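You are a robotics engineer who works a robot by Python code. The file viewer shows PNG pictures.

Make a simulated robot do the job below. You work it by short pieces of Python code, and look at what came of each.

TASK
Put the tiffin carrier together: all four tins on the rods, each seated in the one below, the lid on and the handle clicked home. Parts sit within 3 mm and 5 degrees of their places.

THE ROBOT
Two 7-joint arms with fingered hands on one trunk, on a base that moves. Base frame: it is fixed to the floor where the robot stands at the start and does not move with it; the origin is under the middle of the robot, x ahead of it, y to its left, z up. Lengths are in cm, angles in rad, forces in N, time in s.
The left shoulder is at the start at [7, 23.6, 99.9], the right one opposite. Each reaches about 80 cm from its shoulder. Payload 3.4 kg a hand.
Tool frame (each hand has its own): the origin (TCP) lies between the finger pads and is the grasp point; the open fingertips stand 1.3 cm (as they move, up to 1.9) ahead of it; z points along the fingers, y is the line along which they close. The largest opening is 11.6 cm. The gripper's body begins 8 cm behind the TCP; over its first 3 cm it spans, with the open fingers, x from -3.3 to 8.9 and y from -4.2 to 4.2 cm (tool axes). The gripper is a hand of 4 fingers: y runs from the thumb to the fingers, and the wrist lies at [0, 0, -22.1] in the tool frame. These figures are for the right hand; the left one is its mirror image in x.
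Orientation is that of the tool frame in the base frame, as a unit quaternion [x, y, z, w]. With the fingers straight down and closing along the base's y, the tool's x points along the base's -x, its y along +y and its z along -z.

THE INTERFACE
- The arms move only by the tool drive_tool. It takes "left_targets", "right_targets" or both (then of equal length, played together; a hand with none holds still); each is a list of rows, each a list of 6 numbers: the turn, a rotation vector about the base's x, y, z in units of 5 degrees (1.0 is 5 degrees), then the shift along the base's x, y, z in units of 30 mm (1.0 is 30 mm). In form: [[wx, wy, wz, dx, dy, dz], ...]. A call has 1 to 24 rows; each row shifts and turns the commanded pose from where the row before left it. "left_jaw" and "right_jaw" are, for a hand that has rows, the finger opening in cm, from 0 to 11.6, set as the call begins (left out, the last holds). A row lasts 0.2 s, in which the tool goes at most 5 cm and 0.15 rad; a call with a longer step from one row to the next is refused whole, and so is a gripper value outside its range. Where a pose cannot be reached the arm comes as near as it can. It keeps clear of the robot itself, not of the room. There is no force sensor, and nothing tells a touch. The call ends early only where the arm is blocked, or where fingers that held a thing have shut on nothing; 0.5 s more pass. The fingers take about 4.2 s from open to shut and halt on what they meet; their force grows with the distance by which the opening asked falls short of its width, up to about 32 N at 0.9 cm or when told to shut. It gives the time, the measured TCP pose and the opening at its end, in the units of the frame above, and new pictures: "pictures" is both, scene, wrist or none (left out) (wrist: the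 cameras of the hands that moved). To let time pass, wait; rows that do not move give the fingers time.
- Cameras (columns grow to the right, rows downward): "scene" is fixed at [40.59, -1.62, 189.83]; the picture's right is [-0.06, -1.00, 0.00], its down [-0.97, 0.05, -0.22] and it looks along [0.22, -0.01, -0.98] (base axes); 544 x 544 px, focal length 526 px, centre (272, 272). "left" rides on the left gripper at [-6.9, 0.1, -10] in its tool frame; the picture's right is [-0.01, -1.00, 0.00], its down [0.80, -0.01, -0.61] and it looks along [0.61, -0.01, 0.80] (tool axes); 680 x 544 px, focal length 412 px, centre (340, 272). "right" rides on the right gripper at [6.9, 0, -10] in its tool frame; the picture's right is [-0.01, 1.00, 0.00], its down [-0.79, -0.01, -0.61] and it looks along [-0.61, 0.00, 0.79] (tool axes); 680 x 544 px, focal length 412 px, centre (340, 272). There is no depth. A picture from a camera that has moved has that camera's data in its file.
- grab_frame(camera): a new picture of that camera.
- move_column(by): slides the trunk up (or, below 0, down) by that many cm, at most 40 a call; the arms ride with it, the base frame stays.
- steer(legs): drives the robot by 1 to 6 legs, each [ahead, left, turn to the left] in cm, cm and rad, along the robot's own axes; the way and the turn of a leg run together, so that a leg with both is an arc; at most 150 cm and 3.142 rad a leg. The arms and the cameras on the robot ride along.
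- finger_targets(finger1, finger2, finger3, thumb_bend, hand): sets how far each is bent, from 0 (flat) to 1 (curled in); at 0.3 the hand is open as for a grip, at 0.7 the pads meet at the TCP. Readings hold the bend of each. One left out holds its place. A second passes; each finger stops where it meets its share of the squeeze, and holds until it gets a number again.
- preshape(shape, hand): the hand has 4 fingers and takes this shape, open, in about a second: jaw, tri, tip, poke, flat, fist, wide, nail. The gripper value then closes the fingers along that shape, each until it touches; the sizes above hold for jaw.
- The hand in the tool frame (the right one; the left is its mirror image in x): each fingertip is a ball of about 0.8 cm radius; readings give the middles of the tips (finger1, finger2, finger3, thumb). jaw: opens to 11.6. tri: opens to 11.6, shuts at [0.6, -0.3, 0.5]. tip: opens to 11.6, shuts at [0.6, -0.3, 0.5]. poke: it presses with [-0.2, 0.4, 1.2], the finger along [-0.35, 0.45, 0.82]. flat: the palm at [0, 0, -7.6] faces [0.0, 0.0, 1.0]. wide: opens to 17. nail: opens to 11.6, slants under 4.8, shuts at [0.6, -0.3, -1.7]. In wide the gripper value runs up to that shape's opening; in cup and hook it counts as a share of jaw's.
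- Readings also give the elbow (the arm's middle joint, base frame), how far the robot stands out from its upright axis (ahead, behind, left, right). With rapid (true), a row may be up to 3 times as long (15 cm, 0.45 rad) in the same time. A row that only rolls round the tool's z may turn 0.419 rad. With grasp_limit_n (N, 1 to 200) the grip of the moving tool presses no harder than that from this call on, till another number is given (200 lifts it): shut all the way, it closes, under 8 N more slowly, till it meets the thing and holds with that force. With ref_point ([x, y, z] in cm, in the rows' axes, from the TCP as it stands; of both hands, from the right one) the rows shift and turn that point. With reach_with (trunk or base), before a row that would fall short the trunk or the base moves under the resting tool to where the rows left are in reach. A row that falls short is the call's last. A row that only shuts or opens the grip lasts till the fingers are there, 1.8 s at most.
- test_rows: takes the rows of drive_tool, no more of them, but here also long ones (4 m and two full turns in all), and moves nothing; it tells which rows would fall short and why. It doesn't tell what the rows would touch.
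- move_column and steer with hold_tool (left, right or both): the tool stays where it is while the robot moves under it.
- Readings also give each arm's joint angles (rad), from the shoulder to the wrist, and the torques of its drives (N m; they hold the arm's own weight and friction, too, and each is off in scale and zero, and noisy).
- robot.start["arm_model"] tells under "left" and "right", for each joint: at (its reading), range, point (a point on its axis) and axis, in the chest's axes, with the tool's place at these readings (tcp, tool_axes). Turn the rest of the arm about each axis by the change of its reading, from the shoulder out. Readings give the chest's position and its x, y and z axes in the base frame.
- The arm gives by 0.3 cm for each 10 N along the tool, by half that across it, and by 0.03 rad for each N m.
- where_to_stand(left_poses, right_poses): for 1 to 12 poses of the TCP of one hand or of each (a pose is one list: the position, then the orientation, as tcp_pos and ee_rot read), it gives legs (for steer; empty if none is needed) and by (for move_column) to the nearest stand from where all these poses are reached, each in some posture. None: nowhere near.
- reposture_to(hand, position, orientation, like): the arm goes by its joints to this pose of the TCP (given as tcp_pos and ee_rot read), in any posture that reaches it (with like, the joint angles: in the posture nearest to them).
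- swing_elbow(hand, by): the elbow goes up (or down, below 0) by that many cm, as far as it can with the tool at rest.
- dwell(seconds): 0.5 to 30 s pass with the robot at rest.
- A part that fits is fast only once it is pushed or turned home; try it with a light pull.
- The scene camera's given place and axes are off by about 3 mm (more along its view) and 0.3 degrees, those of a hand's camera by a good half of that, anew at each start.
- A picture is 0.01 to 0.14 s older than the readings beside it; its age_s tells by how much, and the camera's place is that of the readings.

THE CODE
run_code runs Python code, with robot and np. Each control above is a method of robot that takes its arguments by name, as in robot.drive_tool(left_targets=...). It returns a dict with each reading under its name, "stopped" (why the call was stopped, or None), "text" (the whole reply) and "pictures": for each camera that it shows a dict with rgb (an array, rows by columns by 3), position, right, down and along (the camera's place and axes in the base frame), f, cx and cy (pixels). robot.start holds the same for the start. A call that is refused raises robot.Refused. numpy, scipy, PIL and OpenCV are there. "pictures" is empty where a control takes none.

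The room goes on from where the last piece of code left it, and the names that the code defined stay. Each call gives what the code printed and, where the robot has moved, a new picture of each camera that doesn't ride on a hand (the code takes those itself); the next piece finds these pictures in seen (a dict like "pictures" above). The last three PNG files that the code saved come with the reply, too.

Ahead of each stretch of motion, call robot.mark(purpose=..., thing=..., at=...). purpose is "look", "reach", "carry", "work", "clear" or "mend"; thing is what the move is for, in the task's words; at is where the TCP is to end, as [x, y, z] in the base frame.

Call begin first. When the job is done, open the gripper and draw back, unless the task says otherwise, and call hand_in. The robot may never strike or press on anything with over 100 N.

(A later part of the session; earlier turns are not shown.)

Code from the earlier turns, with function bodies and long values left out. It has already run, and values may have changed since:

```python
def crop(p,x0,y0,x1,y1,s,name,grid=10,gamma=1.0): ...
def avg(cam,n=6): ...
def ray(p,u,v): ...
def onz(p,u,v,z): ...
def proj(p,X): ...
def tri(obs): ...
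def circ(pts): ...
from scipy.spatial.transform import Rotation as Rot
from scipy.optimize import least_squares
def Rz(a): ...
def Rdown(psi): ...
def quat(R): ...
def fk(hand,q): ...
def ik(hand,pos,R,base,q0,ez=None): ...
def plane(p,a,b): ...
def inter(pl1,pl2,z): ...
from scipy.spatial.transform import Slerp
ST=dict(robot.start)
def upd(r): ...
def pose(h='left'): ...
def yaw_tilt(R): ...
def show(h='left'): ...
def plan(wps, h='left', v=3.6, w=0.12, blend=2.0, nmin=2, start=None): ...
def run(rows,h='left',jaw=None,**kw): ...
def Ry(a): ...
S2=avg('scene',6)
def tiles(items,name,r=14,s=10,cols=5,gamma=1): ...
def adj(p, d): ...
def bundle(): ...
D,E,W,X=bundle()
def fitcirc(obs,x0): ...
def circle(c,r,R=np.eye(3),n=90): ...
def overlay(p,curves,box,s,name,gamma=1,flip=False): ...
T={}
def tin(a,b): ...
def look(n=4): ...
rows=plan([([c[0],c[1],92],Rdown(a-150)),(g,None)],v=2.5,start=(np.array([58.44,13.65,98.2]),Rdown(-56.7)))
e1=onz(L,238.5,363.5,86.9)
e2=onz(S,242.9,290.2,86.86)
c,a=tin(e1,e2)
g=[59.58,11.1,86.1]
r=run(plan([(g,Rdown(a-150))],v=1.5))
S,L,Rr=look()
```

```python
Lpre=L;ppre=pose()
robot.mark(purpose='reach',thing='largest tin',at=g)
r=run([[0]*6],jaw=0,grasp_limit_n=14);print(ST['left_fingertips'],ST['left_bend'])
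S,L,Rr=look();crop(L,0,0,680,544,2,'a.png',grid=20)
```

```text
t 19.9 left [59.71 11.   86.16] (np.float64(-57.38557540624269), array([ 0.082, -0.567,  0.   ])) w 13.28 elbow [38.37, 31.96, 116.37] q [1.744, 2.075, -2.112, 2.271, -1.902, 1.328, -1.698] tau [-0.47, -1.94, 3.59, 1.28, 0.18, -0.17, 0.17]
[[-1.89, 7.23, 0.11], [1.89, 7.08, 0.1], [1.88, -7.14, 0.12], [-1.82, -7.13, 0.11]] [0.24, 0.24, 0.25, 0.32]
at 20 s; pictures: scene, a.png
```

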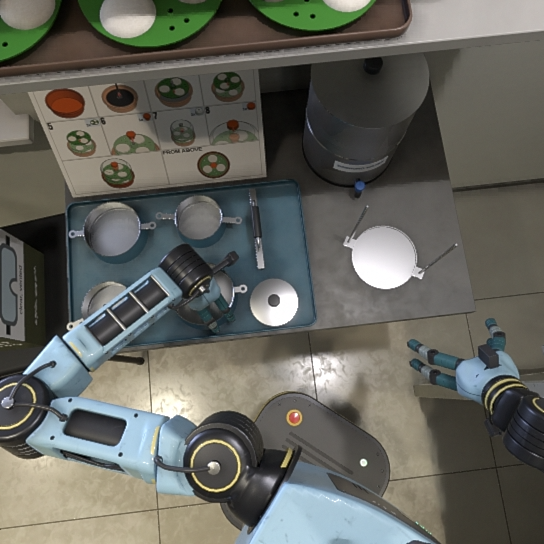

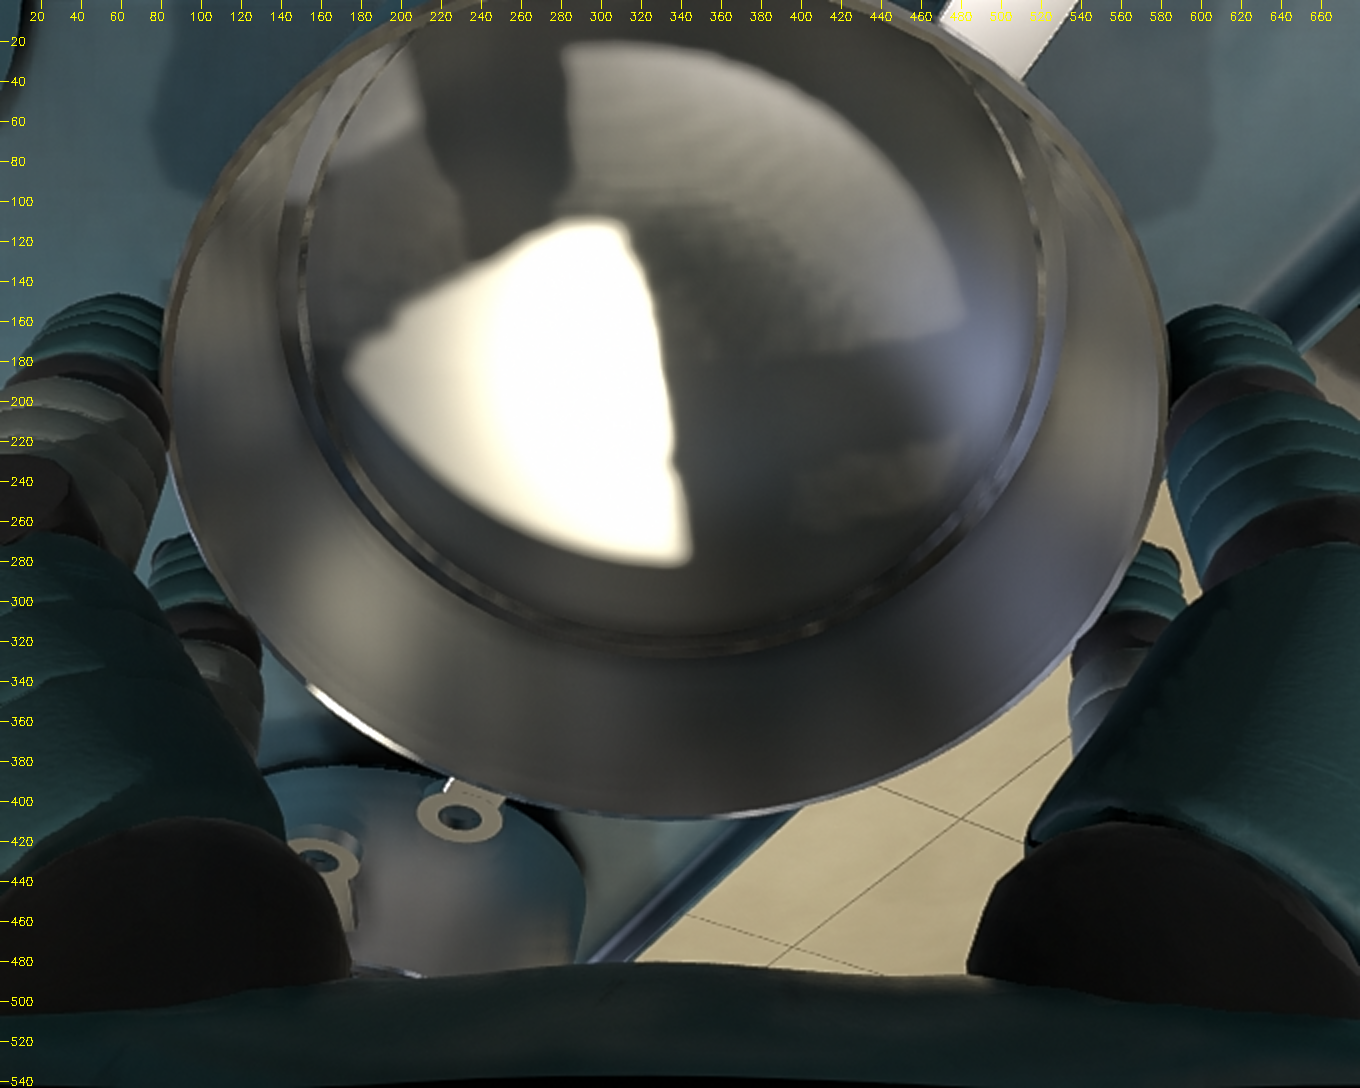

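```python
Lgrip=L;pgrip=pose()
robot.mark(purpose='carry',thing='largest tin',at=[66.23,-26.58,110])
r=run(plan([([59.7,11.0,91],None)],v=2))
S,L,Rr=look();crop(L,0,0,680,544,2,'a.png',grid=20)
```

```text
STOPPED stopped in row 5 (left hand): the held thing left the tool; the commanded pose is now the measured one
t: 21.4
left_tcp_pos: [59.52, 11.06, 90.83]
left_ee_rot: [0.481, 0.877, 0.002, 0.003]
left_grip_width: 9.29
left_shape: wide
left_bend: [0.38, 0.38, 0.38, 0.38]
left_fingertips: [[-1.92, 5.46, 0.37], [1.81, 5.39, 0.51], [1.9, -5.43, 0.33], [-1.93, -5.55, 0.52]]
left_joint angles: [1.784, 2.128, -1.974, 2.334, -1.81, 1.484, -1.719]
left_joint torques: [-0.17, -1.0, 4.72, 1.0, 0.15, 0.05, 0.03]
left_elbow: [37.34, 31.69, 116.02]
right_tcp_pos: [45.76, -31.42, 104.72]
right_ee_rot: [-0.096, 0.95, 0.032, 0.295]
right_grip_width: 11.6
right_shape: jaw
right_bend: [0.3, 0.3, 0.3, 0.3]
right_fingertips: [[1.91, 6.61, 0.51], [-1.88, 6.49, 0.58], [-1.95, -6.61, 0.57], [1.89, -6.57, 0.49]]
right_joint angles: [-0.951, 2.56, 1.15, 2.33, -1.775, 0.812, 2.632]
right_joint torques: [8.87, -0.5, 5.38, -1.84, -0.33, -0.26, 0.03]
right_elbow: [14.39, -55.6, 133.1]
left joints allow a turn about the tool's z of: [1.222, -4.887]
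trunk travel left (down, up): [-70.5, 23.5]
robot x, y, heading: [13.36, -9.74, -0.618]
stands out: [46.3, 26.3, 54.7, 43.2]
chest position: [13.5, -10.1, 119.92]
chest axes: [[0.8163, -0.5777, -0.0013], [0.5777, 0.8163, -0.0011], [0.0017, 0.0001, 1.0]]
stopped in row 5 (left hand): the held thing left the tool; the commanded pose is now the measured one
t 21.4 left [59.52 11.06 90.83] (np.float64(-57.4860712732813), array([ 0.036, -0.412,  0.   ])) w 9.29 elbow [37.34, 31.69, 116.02] q [1.784, 2.128, -1.974, 2.334, -1.81, 1.484, -1.719] tau [-0.17, -1.0, 4.72, 1.0, 0.15, 0.05, 0.03]
at 24 s; pictures: scene, a.png
```

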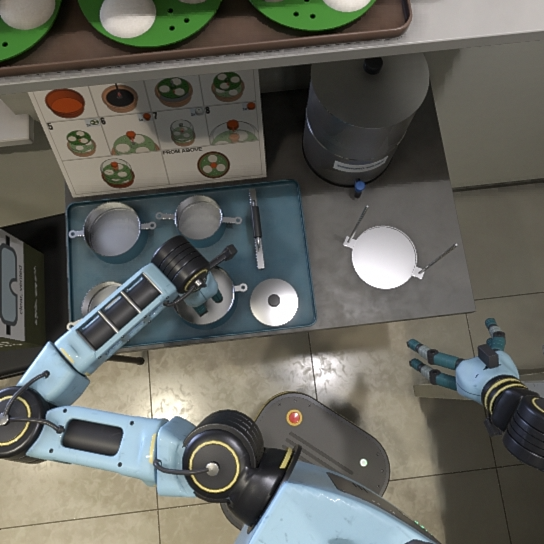

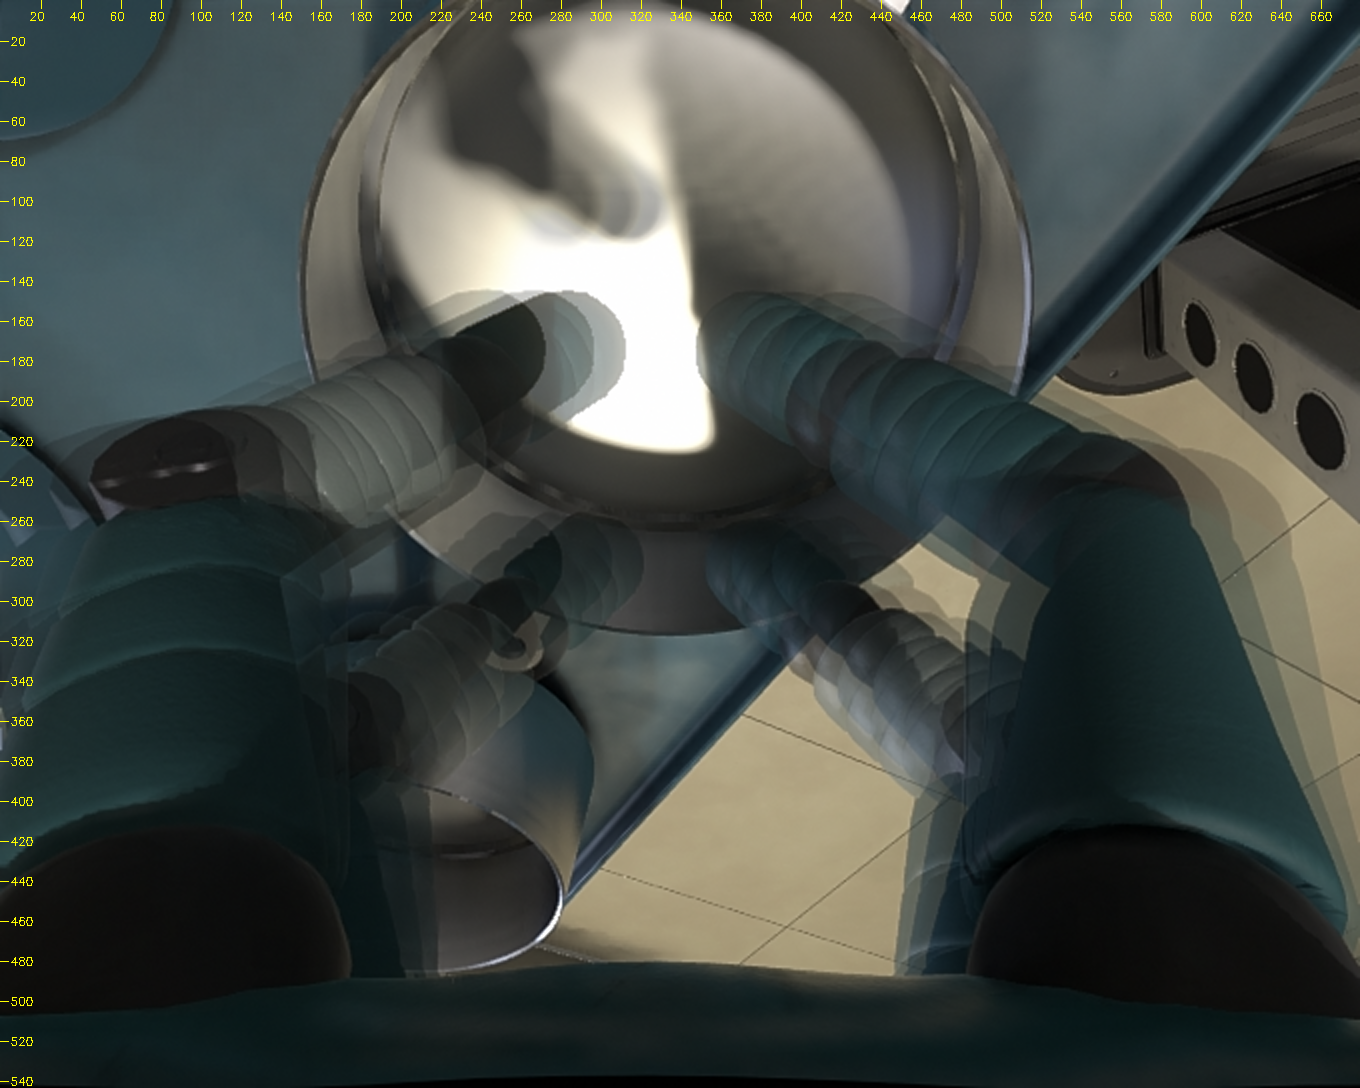

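```python
S,L,Rr=look();crop(L,0,0,680,544,2,'a.png',grid=20);crop(S,150,240,280,340,9,'b.png')
```

```text
at 24 s; pictures: a.png, b.png
```

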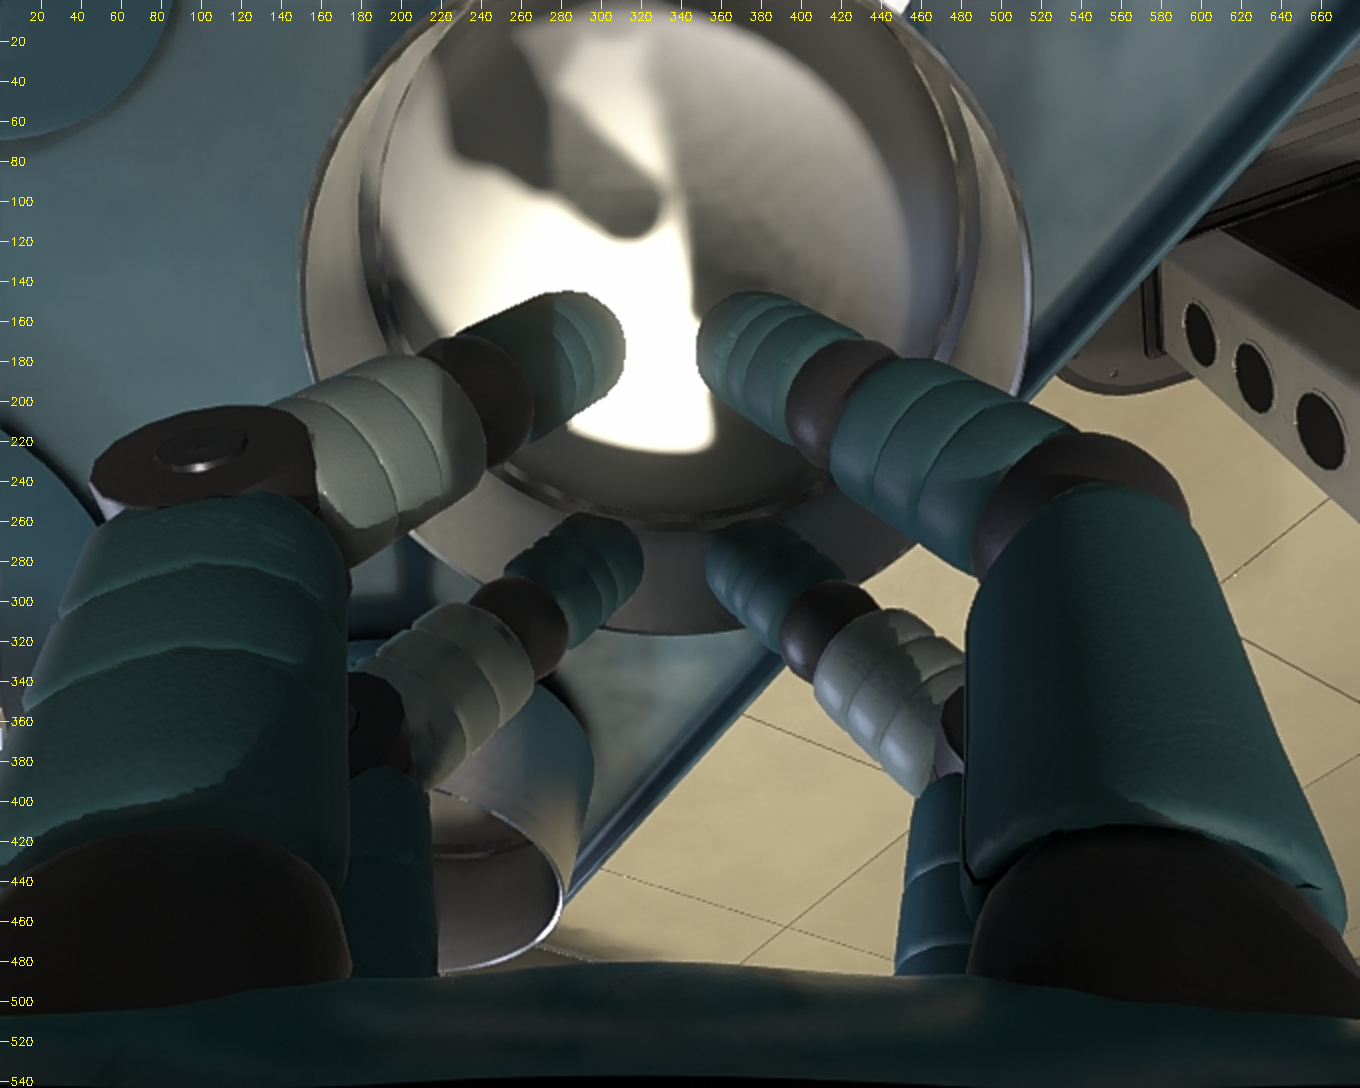

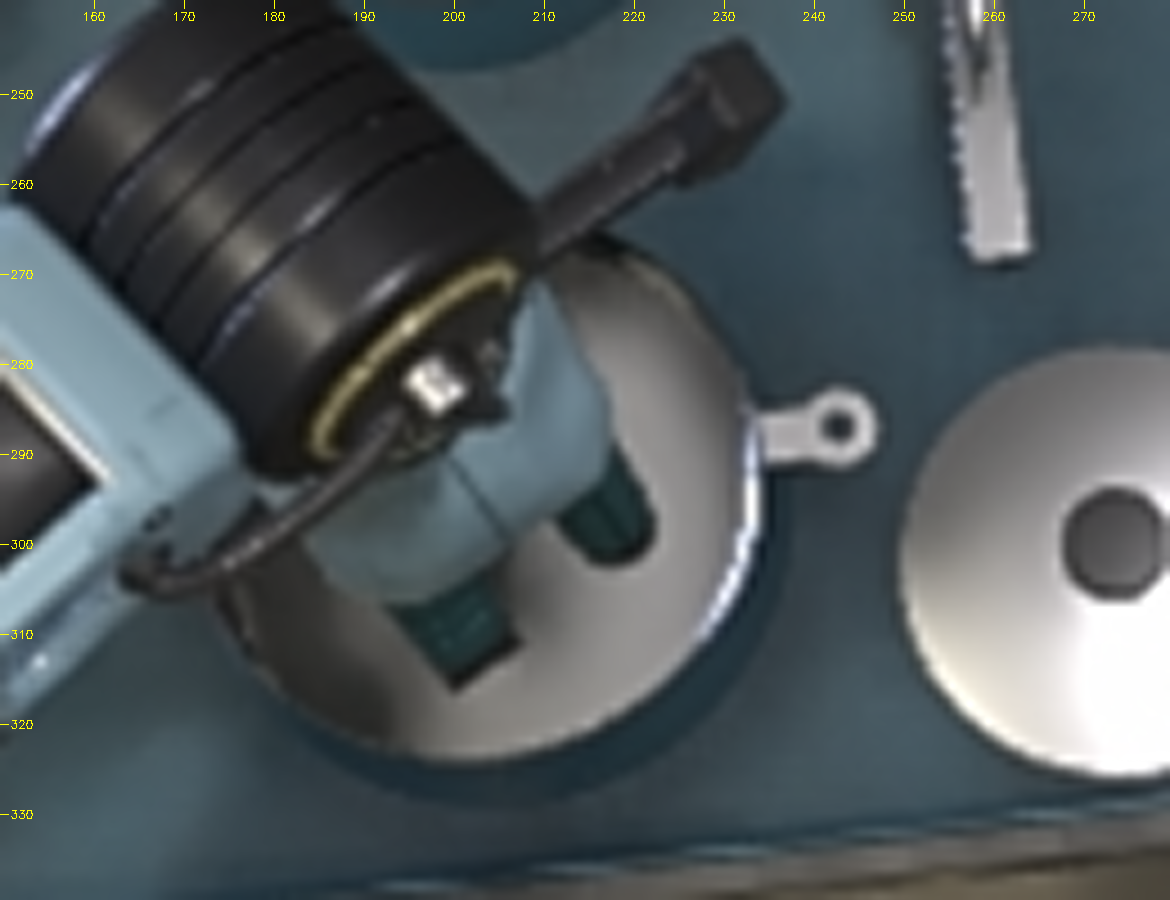

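```python
cc,rr,sd=circ([onz(L,*q,87.46) for q in [(149,135),(160,66),(192,10),(460,15),(500,70),(516,140),(511,192),(340,316.5),(210,270),(455,274)]]);print(cc,rr,sd)
e2=onz(S,242.7,286.9,86.86);d=cc-e2[:2];a=np.degrees(np.arctan2(d[1],d[0]));print(a,np.linalg.norm(d))
def u(a): return np.array([np.cos(np.radians(a)),np.sin(np.radians(a)),0])
CMD=list(pose())
def go(wps,jaw=None,v=3.6,w=0.12,blend=2.0,nmin=2,tail=0,**kw):
    global CMD
    rows=plan(wps,v=v,w=w,blend=blend,nmin=nmin,start=CMD)+[[0]*6]*tail
    r=run(rows,jaw=jaw,**kw)
    if r['stopped']: CMD=list(pose())
    else:
        R=CMD[1]
        for p_,R_ in wps: R=R if R_ is None else R_
        CMD=[np.array(wps[-1][0],float),R]
    return r
th=a-63;g=np.r_[cc,85.95]+6.17*u(th);print(g,th-90)
robot.mark(purpose='mend',thing='largest tin',at=g.tolist())
r=go([([g[0],g[1],91],Rdown(th-90)),(g,None)],jaw=3.6,v=1.6,blend=1.0)
print(ST['left_fingertips'])
S,L,Rr=look();crop(L,0,0,680,544,2,'a.png',grid=20)
```

```text
[59.865 10.853] 6.290273420165633 0.06940555768276503
95.27528288934766 7.803160181911917
[65.082 14.148 85.95 ] -57.724717110652335
t 26.8 left [65.05 14.15 86.05] (np.float64(-57.4860712732813), array([-0.156, -0.045,  0.   ])) w 3.44 elbow [41.02, 31.04, 116.98] q [1.759, 1.983, -2.08, 2.028, -1.794, 1.302, -1.862] tau [1.15, -2.36, 5.44, 0.55, 0.19, -0.06, 0.0]
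[[-1.89, 2.57, 0.49], [1.9, 2.57, 0.5], [1.93, -2.61, 0.49], [-1.85, -2.6, 0.54]]
at 27 s; pictures: scene, a.png
```

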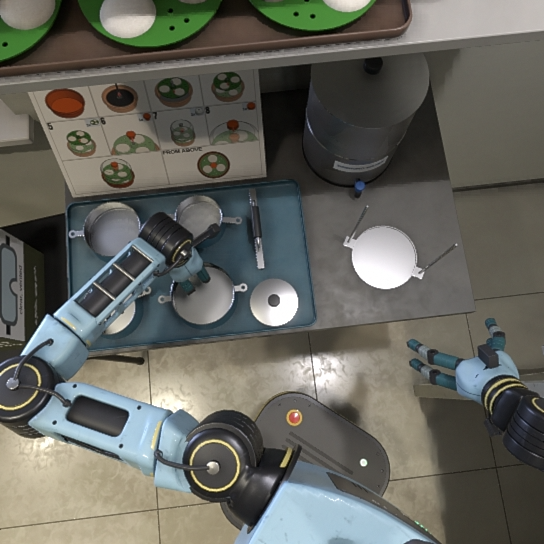

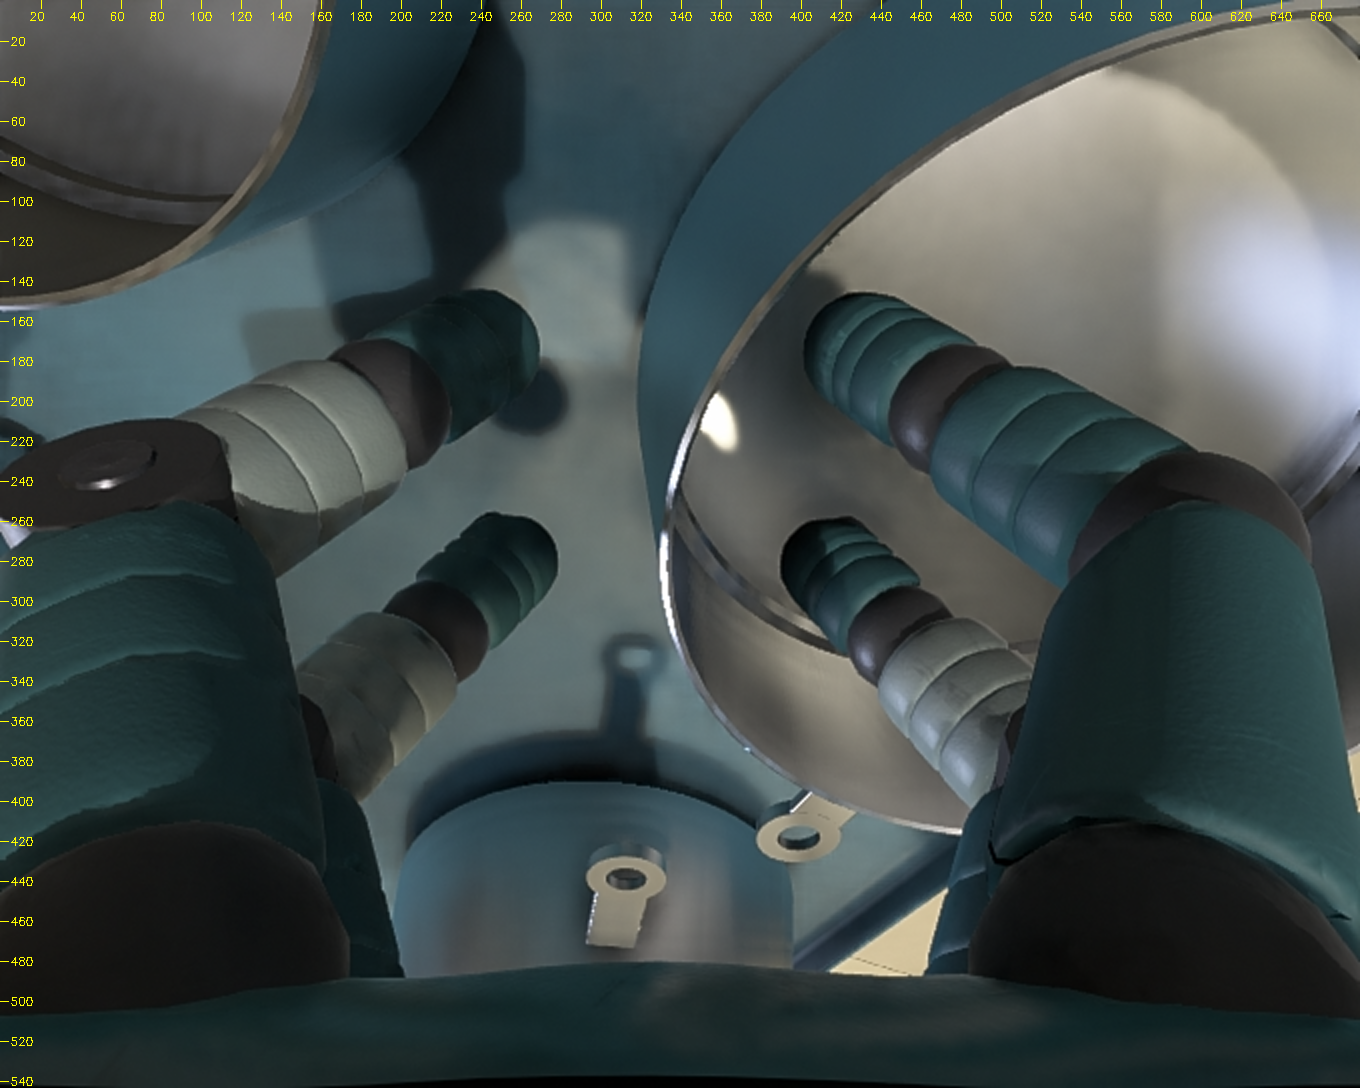

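```python
def intool(X):
    p,R=pose();return (np.array(X)-p)@R
cc,rr,sd=circ([onz(L,*q,87.46) for q in [(329,280),(346,202),(400,129),(480,59),(560,23),(640,2),(348,348),(420,402),(470,415.5)]]);print(cc,rr,sd,intool([*cc,87.46]))
print(onz(L,398.5,417.5,86.9),onz(L,312.5,438.5,86.9),X['CearR'])
tiles([(S,242.7,286.9),(S,161.5,299)],'b.png',cols=2)
print(tin(onz(S,161.5,299,86.86),onz(S,242.7,286.9,86.86)))
Lpre=L
if abs(intool([*cc,87.46])[1]+6.17)<0.3:
    r=go([(CMD[0],None)],jaw=0,grasp_limit_n=200,nmin=6);print(ST['left_fingertips'])
    S,L,Rr=look();crop(L,0,0,680,544,2,'a.png',grid=20)
```

```text
[59.96  11.027] 6.292658619773688 0.027190447461010195 [ 0.099 -5.971 -1.406]
[59.2   19.061 86.9  ] [61.211 22.12  86.9  ] [61.123 22.209 86.866]
(array([59.824, 11.158, 86.86 ]), np.float64(95.36702890568553))
t 29.8 left [65.08 14.15 86.01] (np.float64(-57.4860712732813), array([-0.055, -0.1  , -0.   ])) w 0.31 elbow [41.02, 31.04, 116.98] q [1.759, 1.981, -2.082, 2.03, -1.796, 1.3, -1.861] tau [1.75, -2.21, 5.05, 1.34, 0.21, -0.1, 0.08]
[[-1.89, 0.43, 0.37], [1.9, 0.64, 0.39], [1.87, -0.69, 0.44], [-1.68, -0.85, 0.35]]
at 30 s; pictures: scene, b.png, a.png
```

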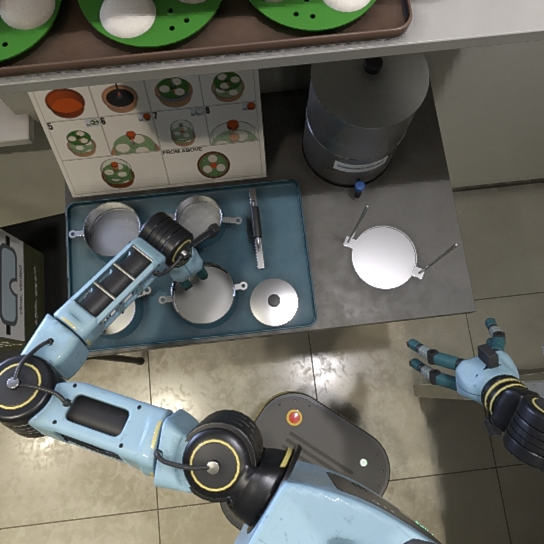

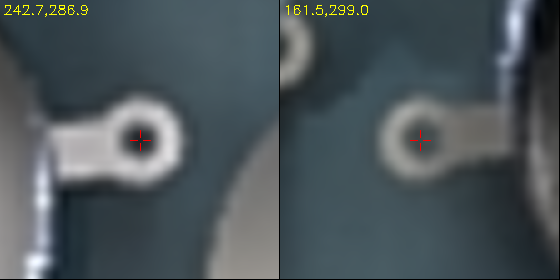

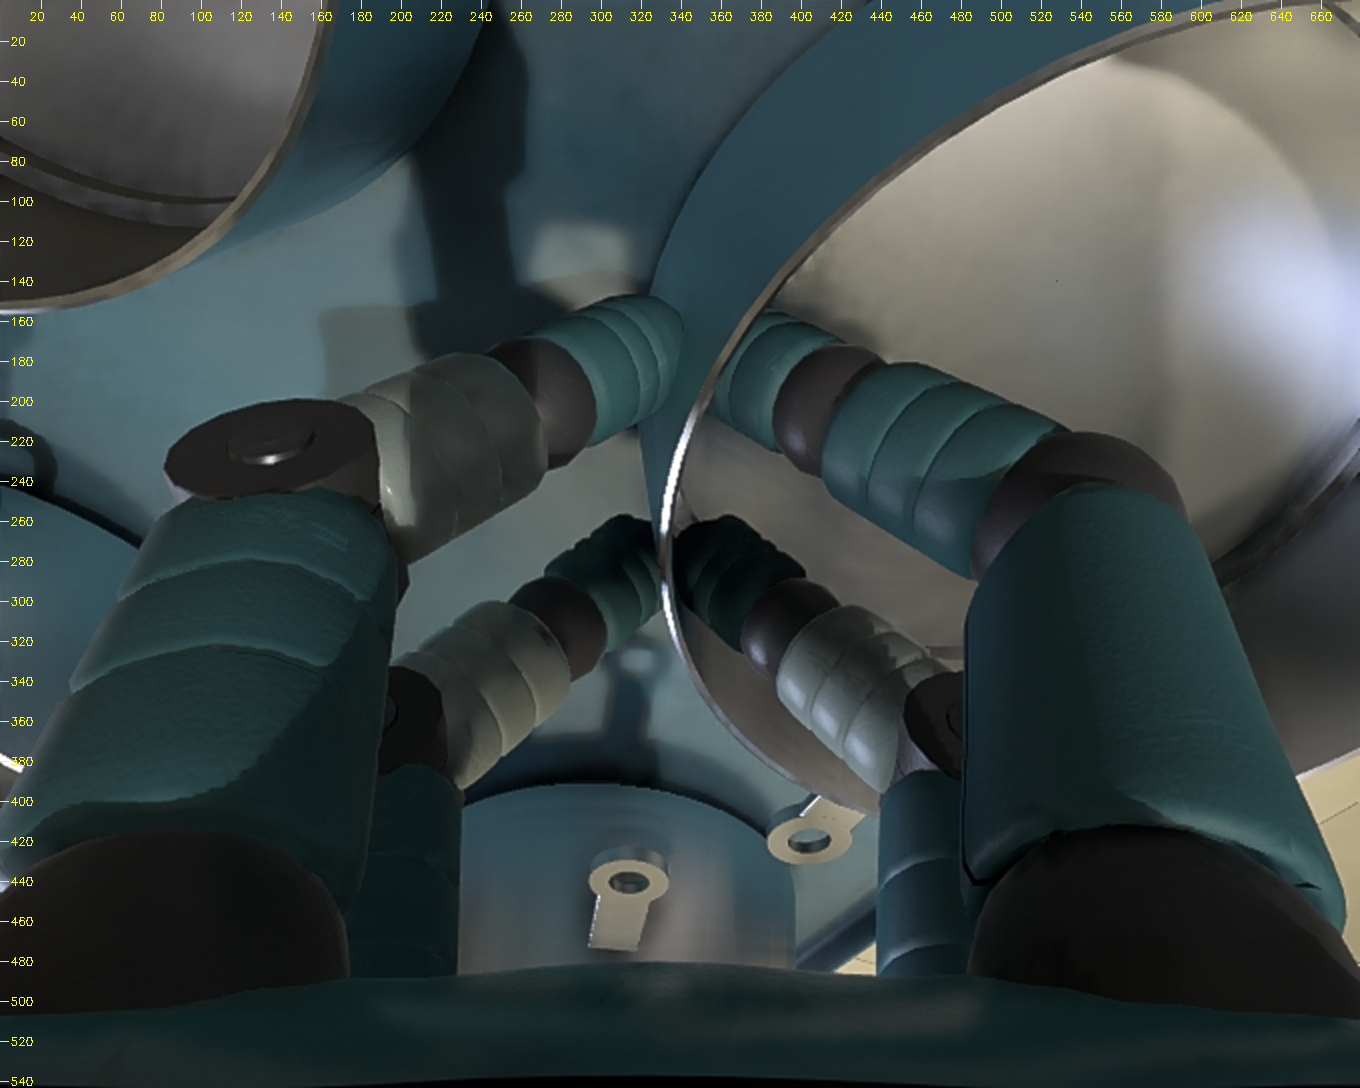

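```python
Lgrip=L;pgrip=pose()
robot.mark(purpose='carry',thing='largest tin',at=[72.3,-26.7,109.5])
r=go([(CMD[0]+[0,0,4],None)],v=1.3);print(ST['left_fingertips'])
S,L,Rr=look();crop(L,0,0,680,544,2,'a.png',grid=20)
```

```text
t 31.2 left [65.27 14.26 89.97] (np.float64(-57.4860712732813), array([-0.165, -0.301,  0.   ])) w 0.31 elbow [40.06, 31.14, 116.69] q [1.799, 2.026, -1.979, 2.075, -1.761, 1.436, -1.874] tau [1.0, -2.94, 5.82, 0.73, 0.34, 0.02, 0.06]
[[-1.9, 0.49, 0.29], [1.85, 0.51, 0.44], [1.87, -0.69, 0.44], [-1.93, -0.82, 0.32]]
at 31 s; pictures: scene, a.png
```

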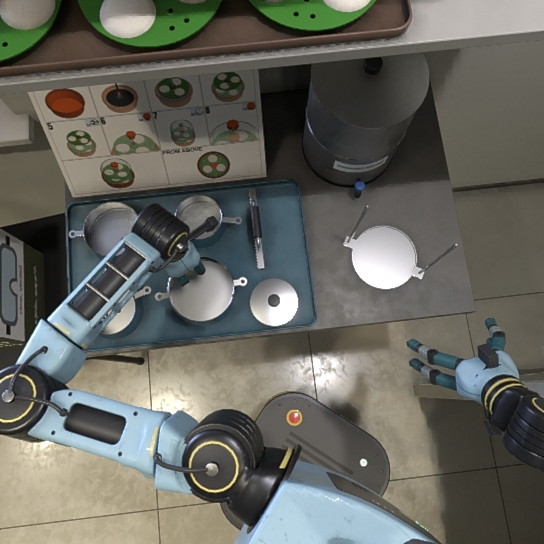

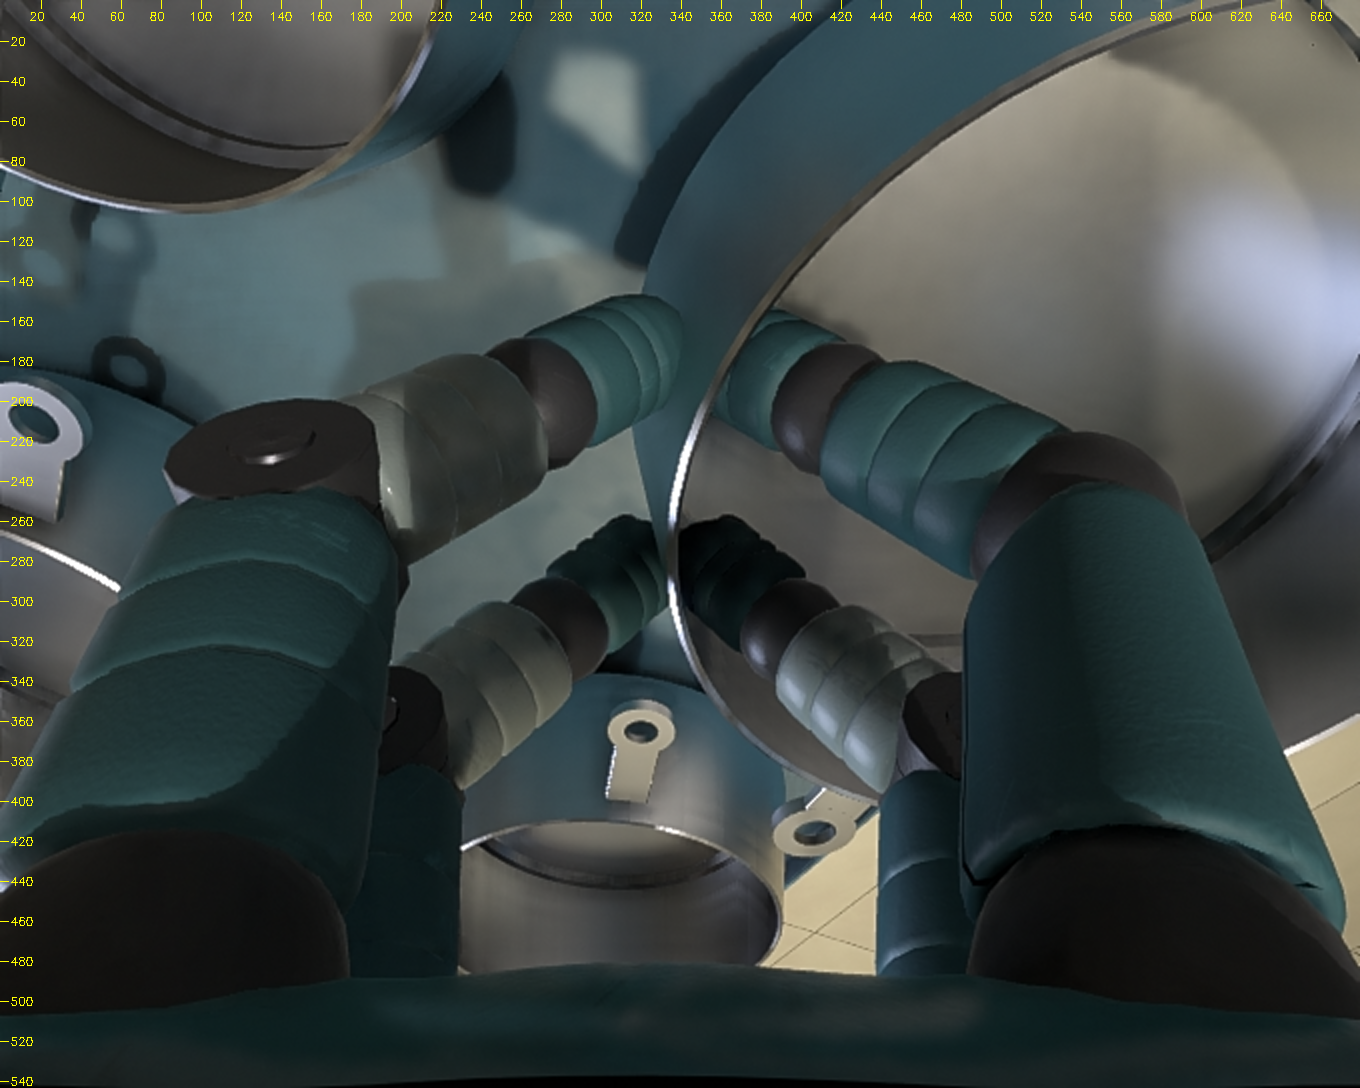

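```python
EAR=8.09;EZ=-0.57
def fit_tin(rimobs,earobs,rad,c0,R0_,prior=None):
    def un(x): return c0+x[:3],Rot.from_rotvec(x[3:6]).as_matrix()@R0_
    def f(x):
        c,R=un(x);res=[]
        for p,u_,v_ in rimobs:
            o,d=ray(p,u_,v_);o=(o-c)@R;d=d@R;q=o-d*o[2]/d[2];res.append((np.linalg.norm(q[:2])-rad)/0.04)
        for p,s_,u_,v_ in earobs:
            Xw=c+R@[s_*EAR,0,EZ];z=(Xw-p['position'])@p['along'];res+=list((proj(p,Xw)-[u_,v_])*z/p['f']/(0.02 if z<22 else 0.08))
        res+=list(x[3:6]/0.2)
        return np.array(res)
    s=least_squares(f,np.zeros(6),loss='soft_l1');c,R=un(s.x)
    return c,R,s.fun
def desc(c,R):
    a=np.degrees(np.arctan2(R[1,0],R[0,0]));return c,round(a,2),np.degrees(Rot.from_matrix(R@Rz(-a)).as_rotvec())
tiles([(S,241,282.5),(S,158.5,296.8),(L,406.7,414.7)],'b.png',cols=3,r=24,s=8)
rimL=[(333,275),(350,201),(400,127.5),(480,55.5),(560,14.5),(348,345),(400,386.5),(435,400),(650,374),(678,358.5)]
c,R,res=fit_tin([(L,*q) for q in rimL],[(L,1,406.7,414.7),(S,1,158.5,296.8),(S,-1,241,282.5)],6.3,np.array([60,11,91.]),Rz(95))
print(desc(c,R),res)
c,R,res=fit_tin([(L,*q) for q in rimL],[(L,1,406.7,414.7)],6.3,np.array([60,11,91.]),Rz(95))
print(desc(c,R),res)
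```

```text
(array([59.986, 11.111, 90.821]), np.float64(97.49), array([ 1.853, -0.719, -0.015])) [ 0.451 -0.364 -1.529  0.588  1.708  4.782  0.401 -1.042  0.503 -0.248 -0.047  0.076 -1.015 -0.728  1.398 -2.413  0.16  -0.066  0.216]
(array([60.101, 10.958, 91.099]), np.float64(97.41), array([ 1.003, -2.451, -0.015])) [ 0.015  0.08  -0.91   0.256  0.015  3.28  -0.715 -1.472  1.029 -0.699  0.093 -0.401  0.083 -0.216  0.209]
at 31 s; pictures: b.png
```

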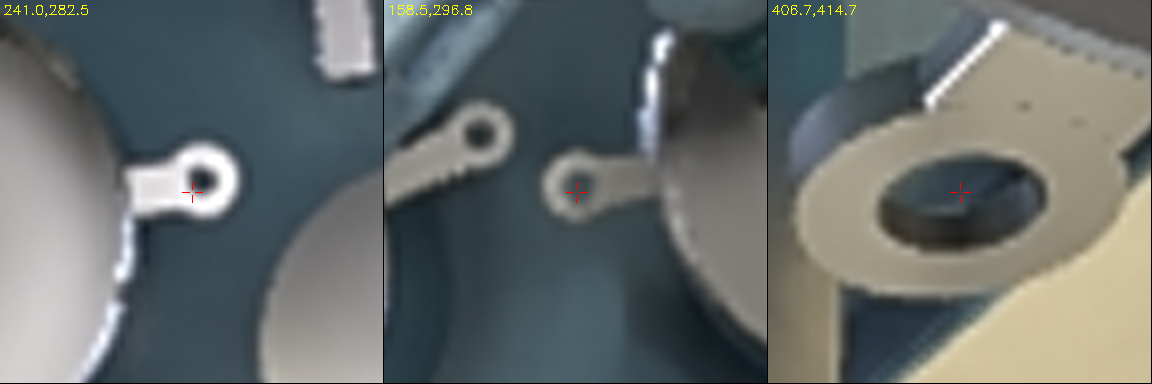

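```python
rimL=[(333,275),(350,201),(400,127.5),(480,55.5),(560,14.5),(400,386.5),(435,400),(650,374),(678,358.5)]
c,R,res=fit_tin([(L,*q) for q in rimL],[(L,1,407,416.1),(S,1,158.6,296.1),(S,-1,242,281.2)],6.3,np.array([60,11,91.]),Rz(95))
print(desc(c,R),res)
def set_held(c,R):
    global HELD
    p,Rt=pose();HELD=(Rt.T@(c-p),Rt.T@R);print('held',HELD[0])
def tcp_for(c,R):
    Rt=R@HELD[1].T;return np.array(c,float)-Rt@HELD[0],Rt
def held_now():
    p,Rt=pose();return p+Rt@HELD[0],Rt@HELD[1]
set_held(c,R)
CEN=np.array([66.226,-26.585]);ANG=62.07
p1,R1_=tcp_for([*CEN,107.2],Rz(ANG));print(p1,yaw_tilt(R1_))
def mid(Ra,Rb,t): return Slerp([0,1],Rot.from_matrix([Ra,Rb]))(t).as_matrix()
wps=[([66,9,99],mid(CMD[1],R1_,0.2)),([70,-7,110.7],mid(CMD[1],R1_,0.65)),([p1[0],p1[1],110.7],R1_),(p1,None)]
rows=plan(wps,start=CMD,v=3.2,blend=1.5);print(len(rows));t=robot.test_rows(left_targets=rows)['text'];print(t)
print(CMD[0]+np.cumsum(np.array(rows)[:,3:]*3,0)[-9:])
if 'fall short' not in t:
    robot.mark(purpose='carry',thing='largest tin',at=p1.tolist())
    r=go(wps,v=3.2,blend=1.5)
    S,L,Rr=look();crop(L,0,0,680,544,2,'a.png',grid=20);crop(Rr,200,240,480,460,5,'b.png');crop(S,330,140,490,300,7,'c.png')
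```

```text
(array([60.028, 11.015, 90.925]), np.float64(97.34), array([ 2.074, -1.424, -0.027])) [ 0.844  0.142 -1.384 -0.09   0.257 -0.272 -1.789  0.489 -0.369  0.269 -0.584 -0.433 -0.255  0.117  0.114  0.178 -0.128  0.202]
held [ 0.076 -6.162 -0.974]
[ 72.335 -26.975 105.998] (np.float64(-92.71873396215706), array([-1.181,  2.209, -0.   ]))
19
every row is in reach
left fingertips at the last pose, as now bent (base frame): [[72.7, -28.9, 105.8], [72.9, -25.1, 105.6], [71.7, -25.1, 105.6], [71.4, -28.9, 105.8]]
[[ 70.209  -8.857 110.655]
 [ 70.585 -12.008 110.7  ]
 [ 70.956 -15.176 110.7  ]
 [ 71.326 -18.343 110.7  ]
 [ 71.696 -21.51  110.7  ]
 [ 72.062 -24.638 110.66 ]
 [ 72.305 -26.717 109.564]
 [ 72.335 -26.97  107.268]
 [ 72.335 -26.975 105.998]]
t 35.7 left [ 72.24 -27.24 106.07] (np.float64(-92.59286002077741), array([-1.572,  2.142, -0.   ])) w 0.32 elbow [59.33, 0.64, 125.54] q [1.817, 0.548, -1.712, 1.14, -1.335, 1.635, -1.983] tau [13.92, -0.02, 5.65, -0.64, 0.4, -0.09, 0.09]
at 36 s; pictures: scene, a.png, b.png, c.png
```

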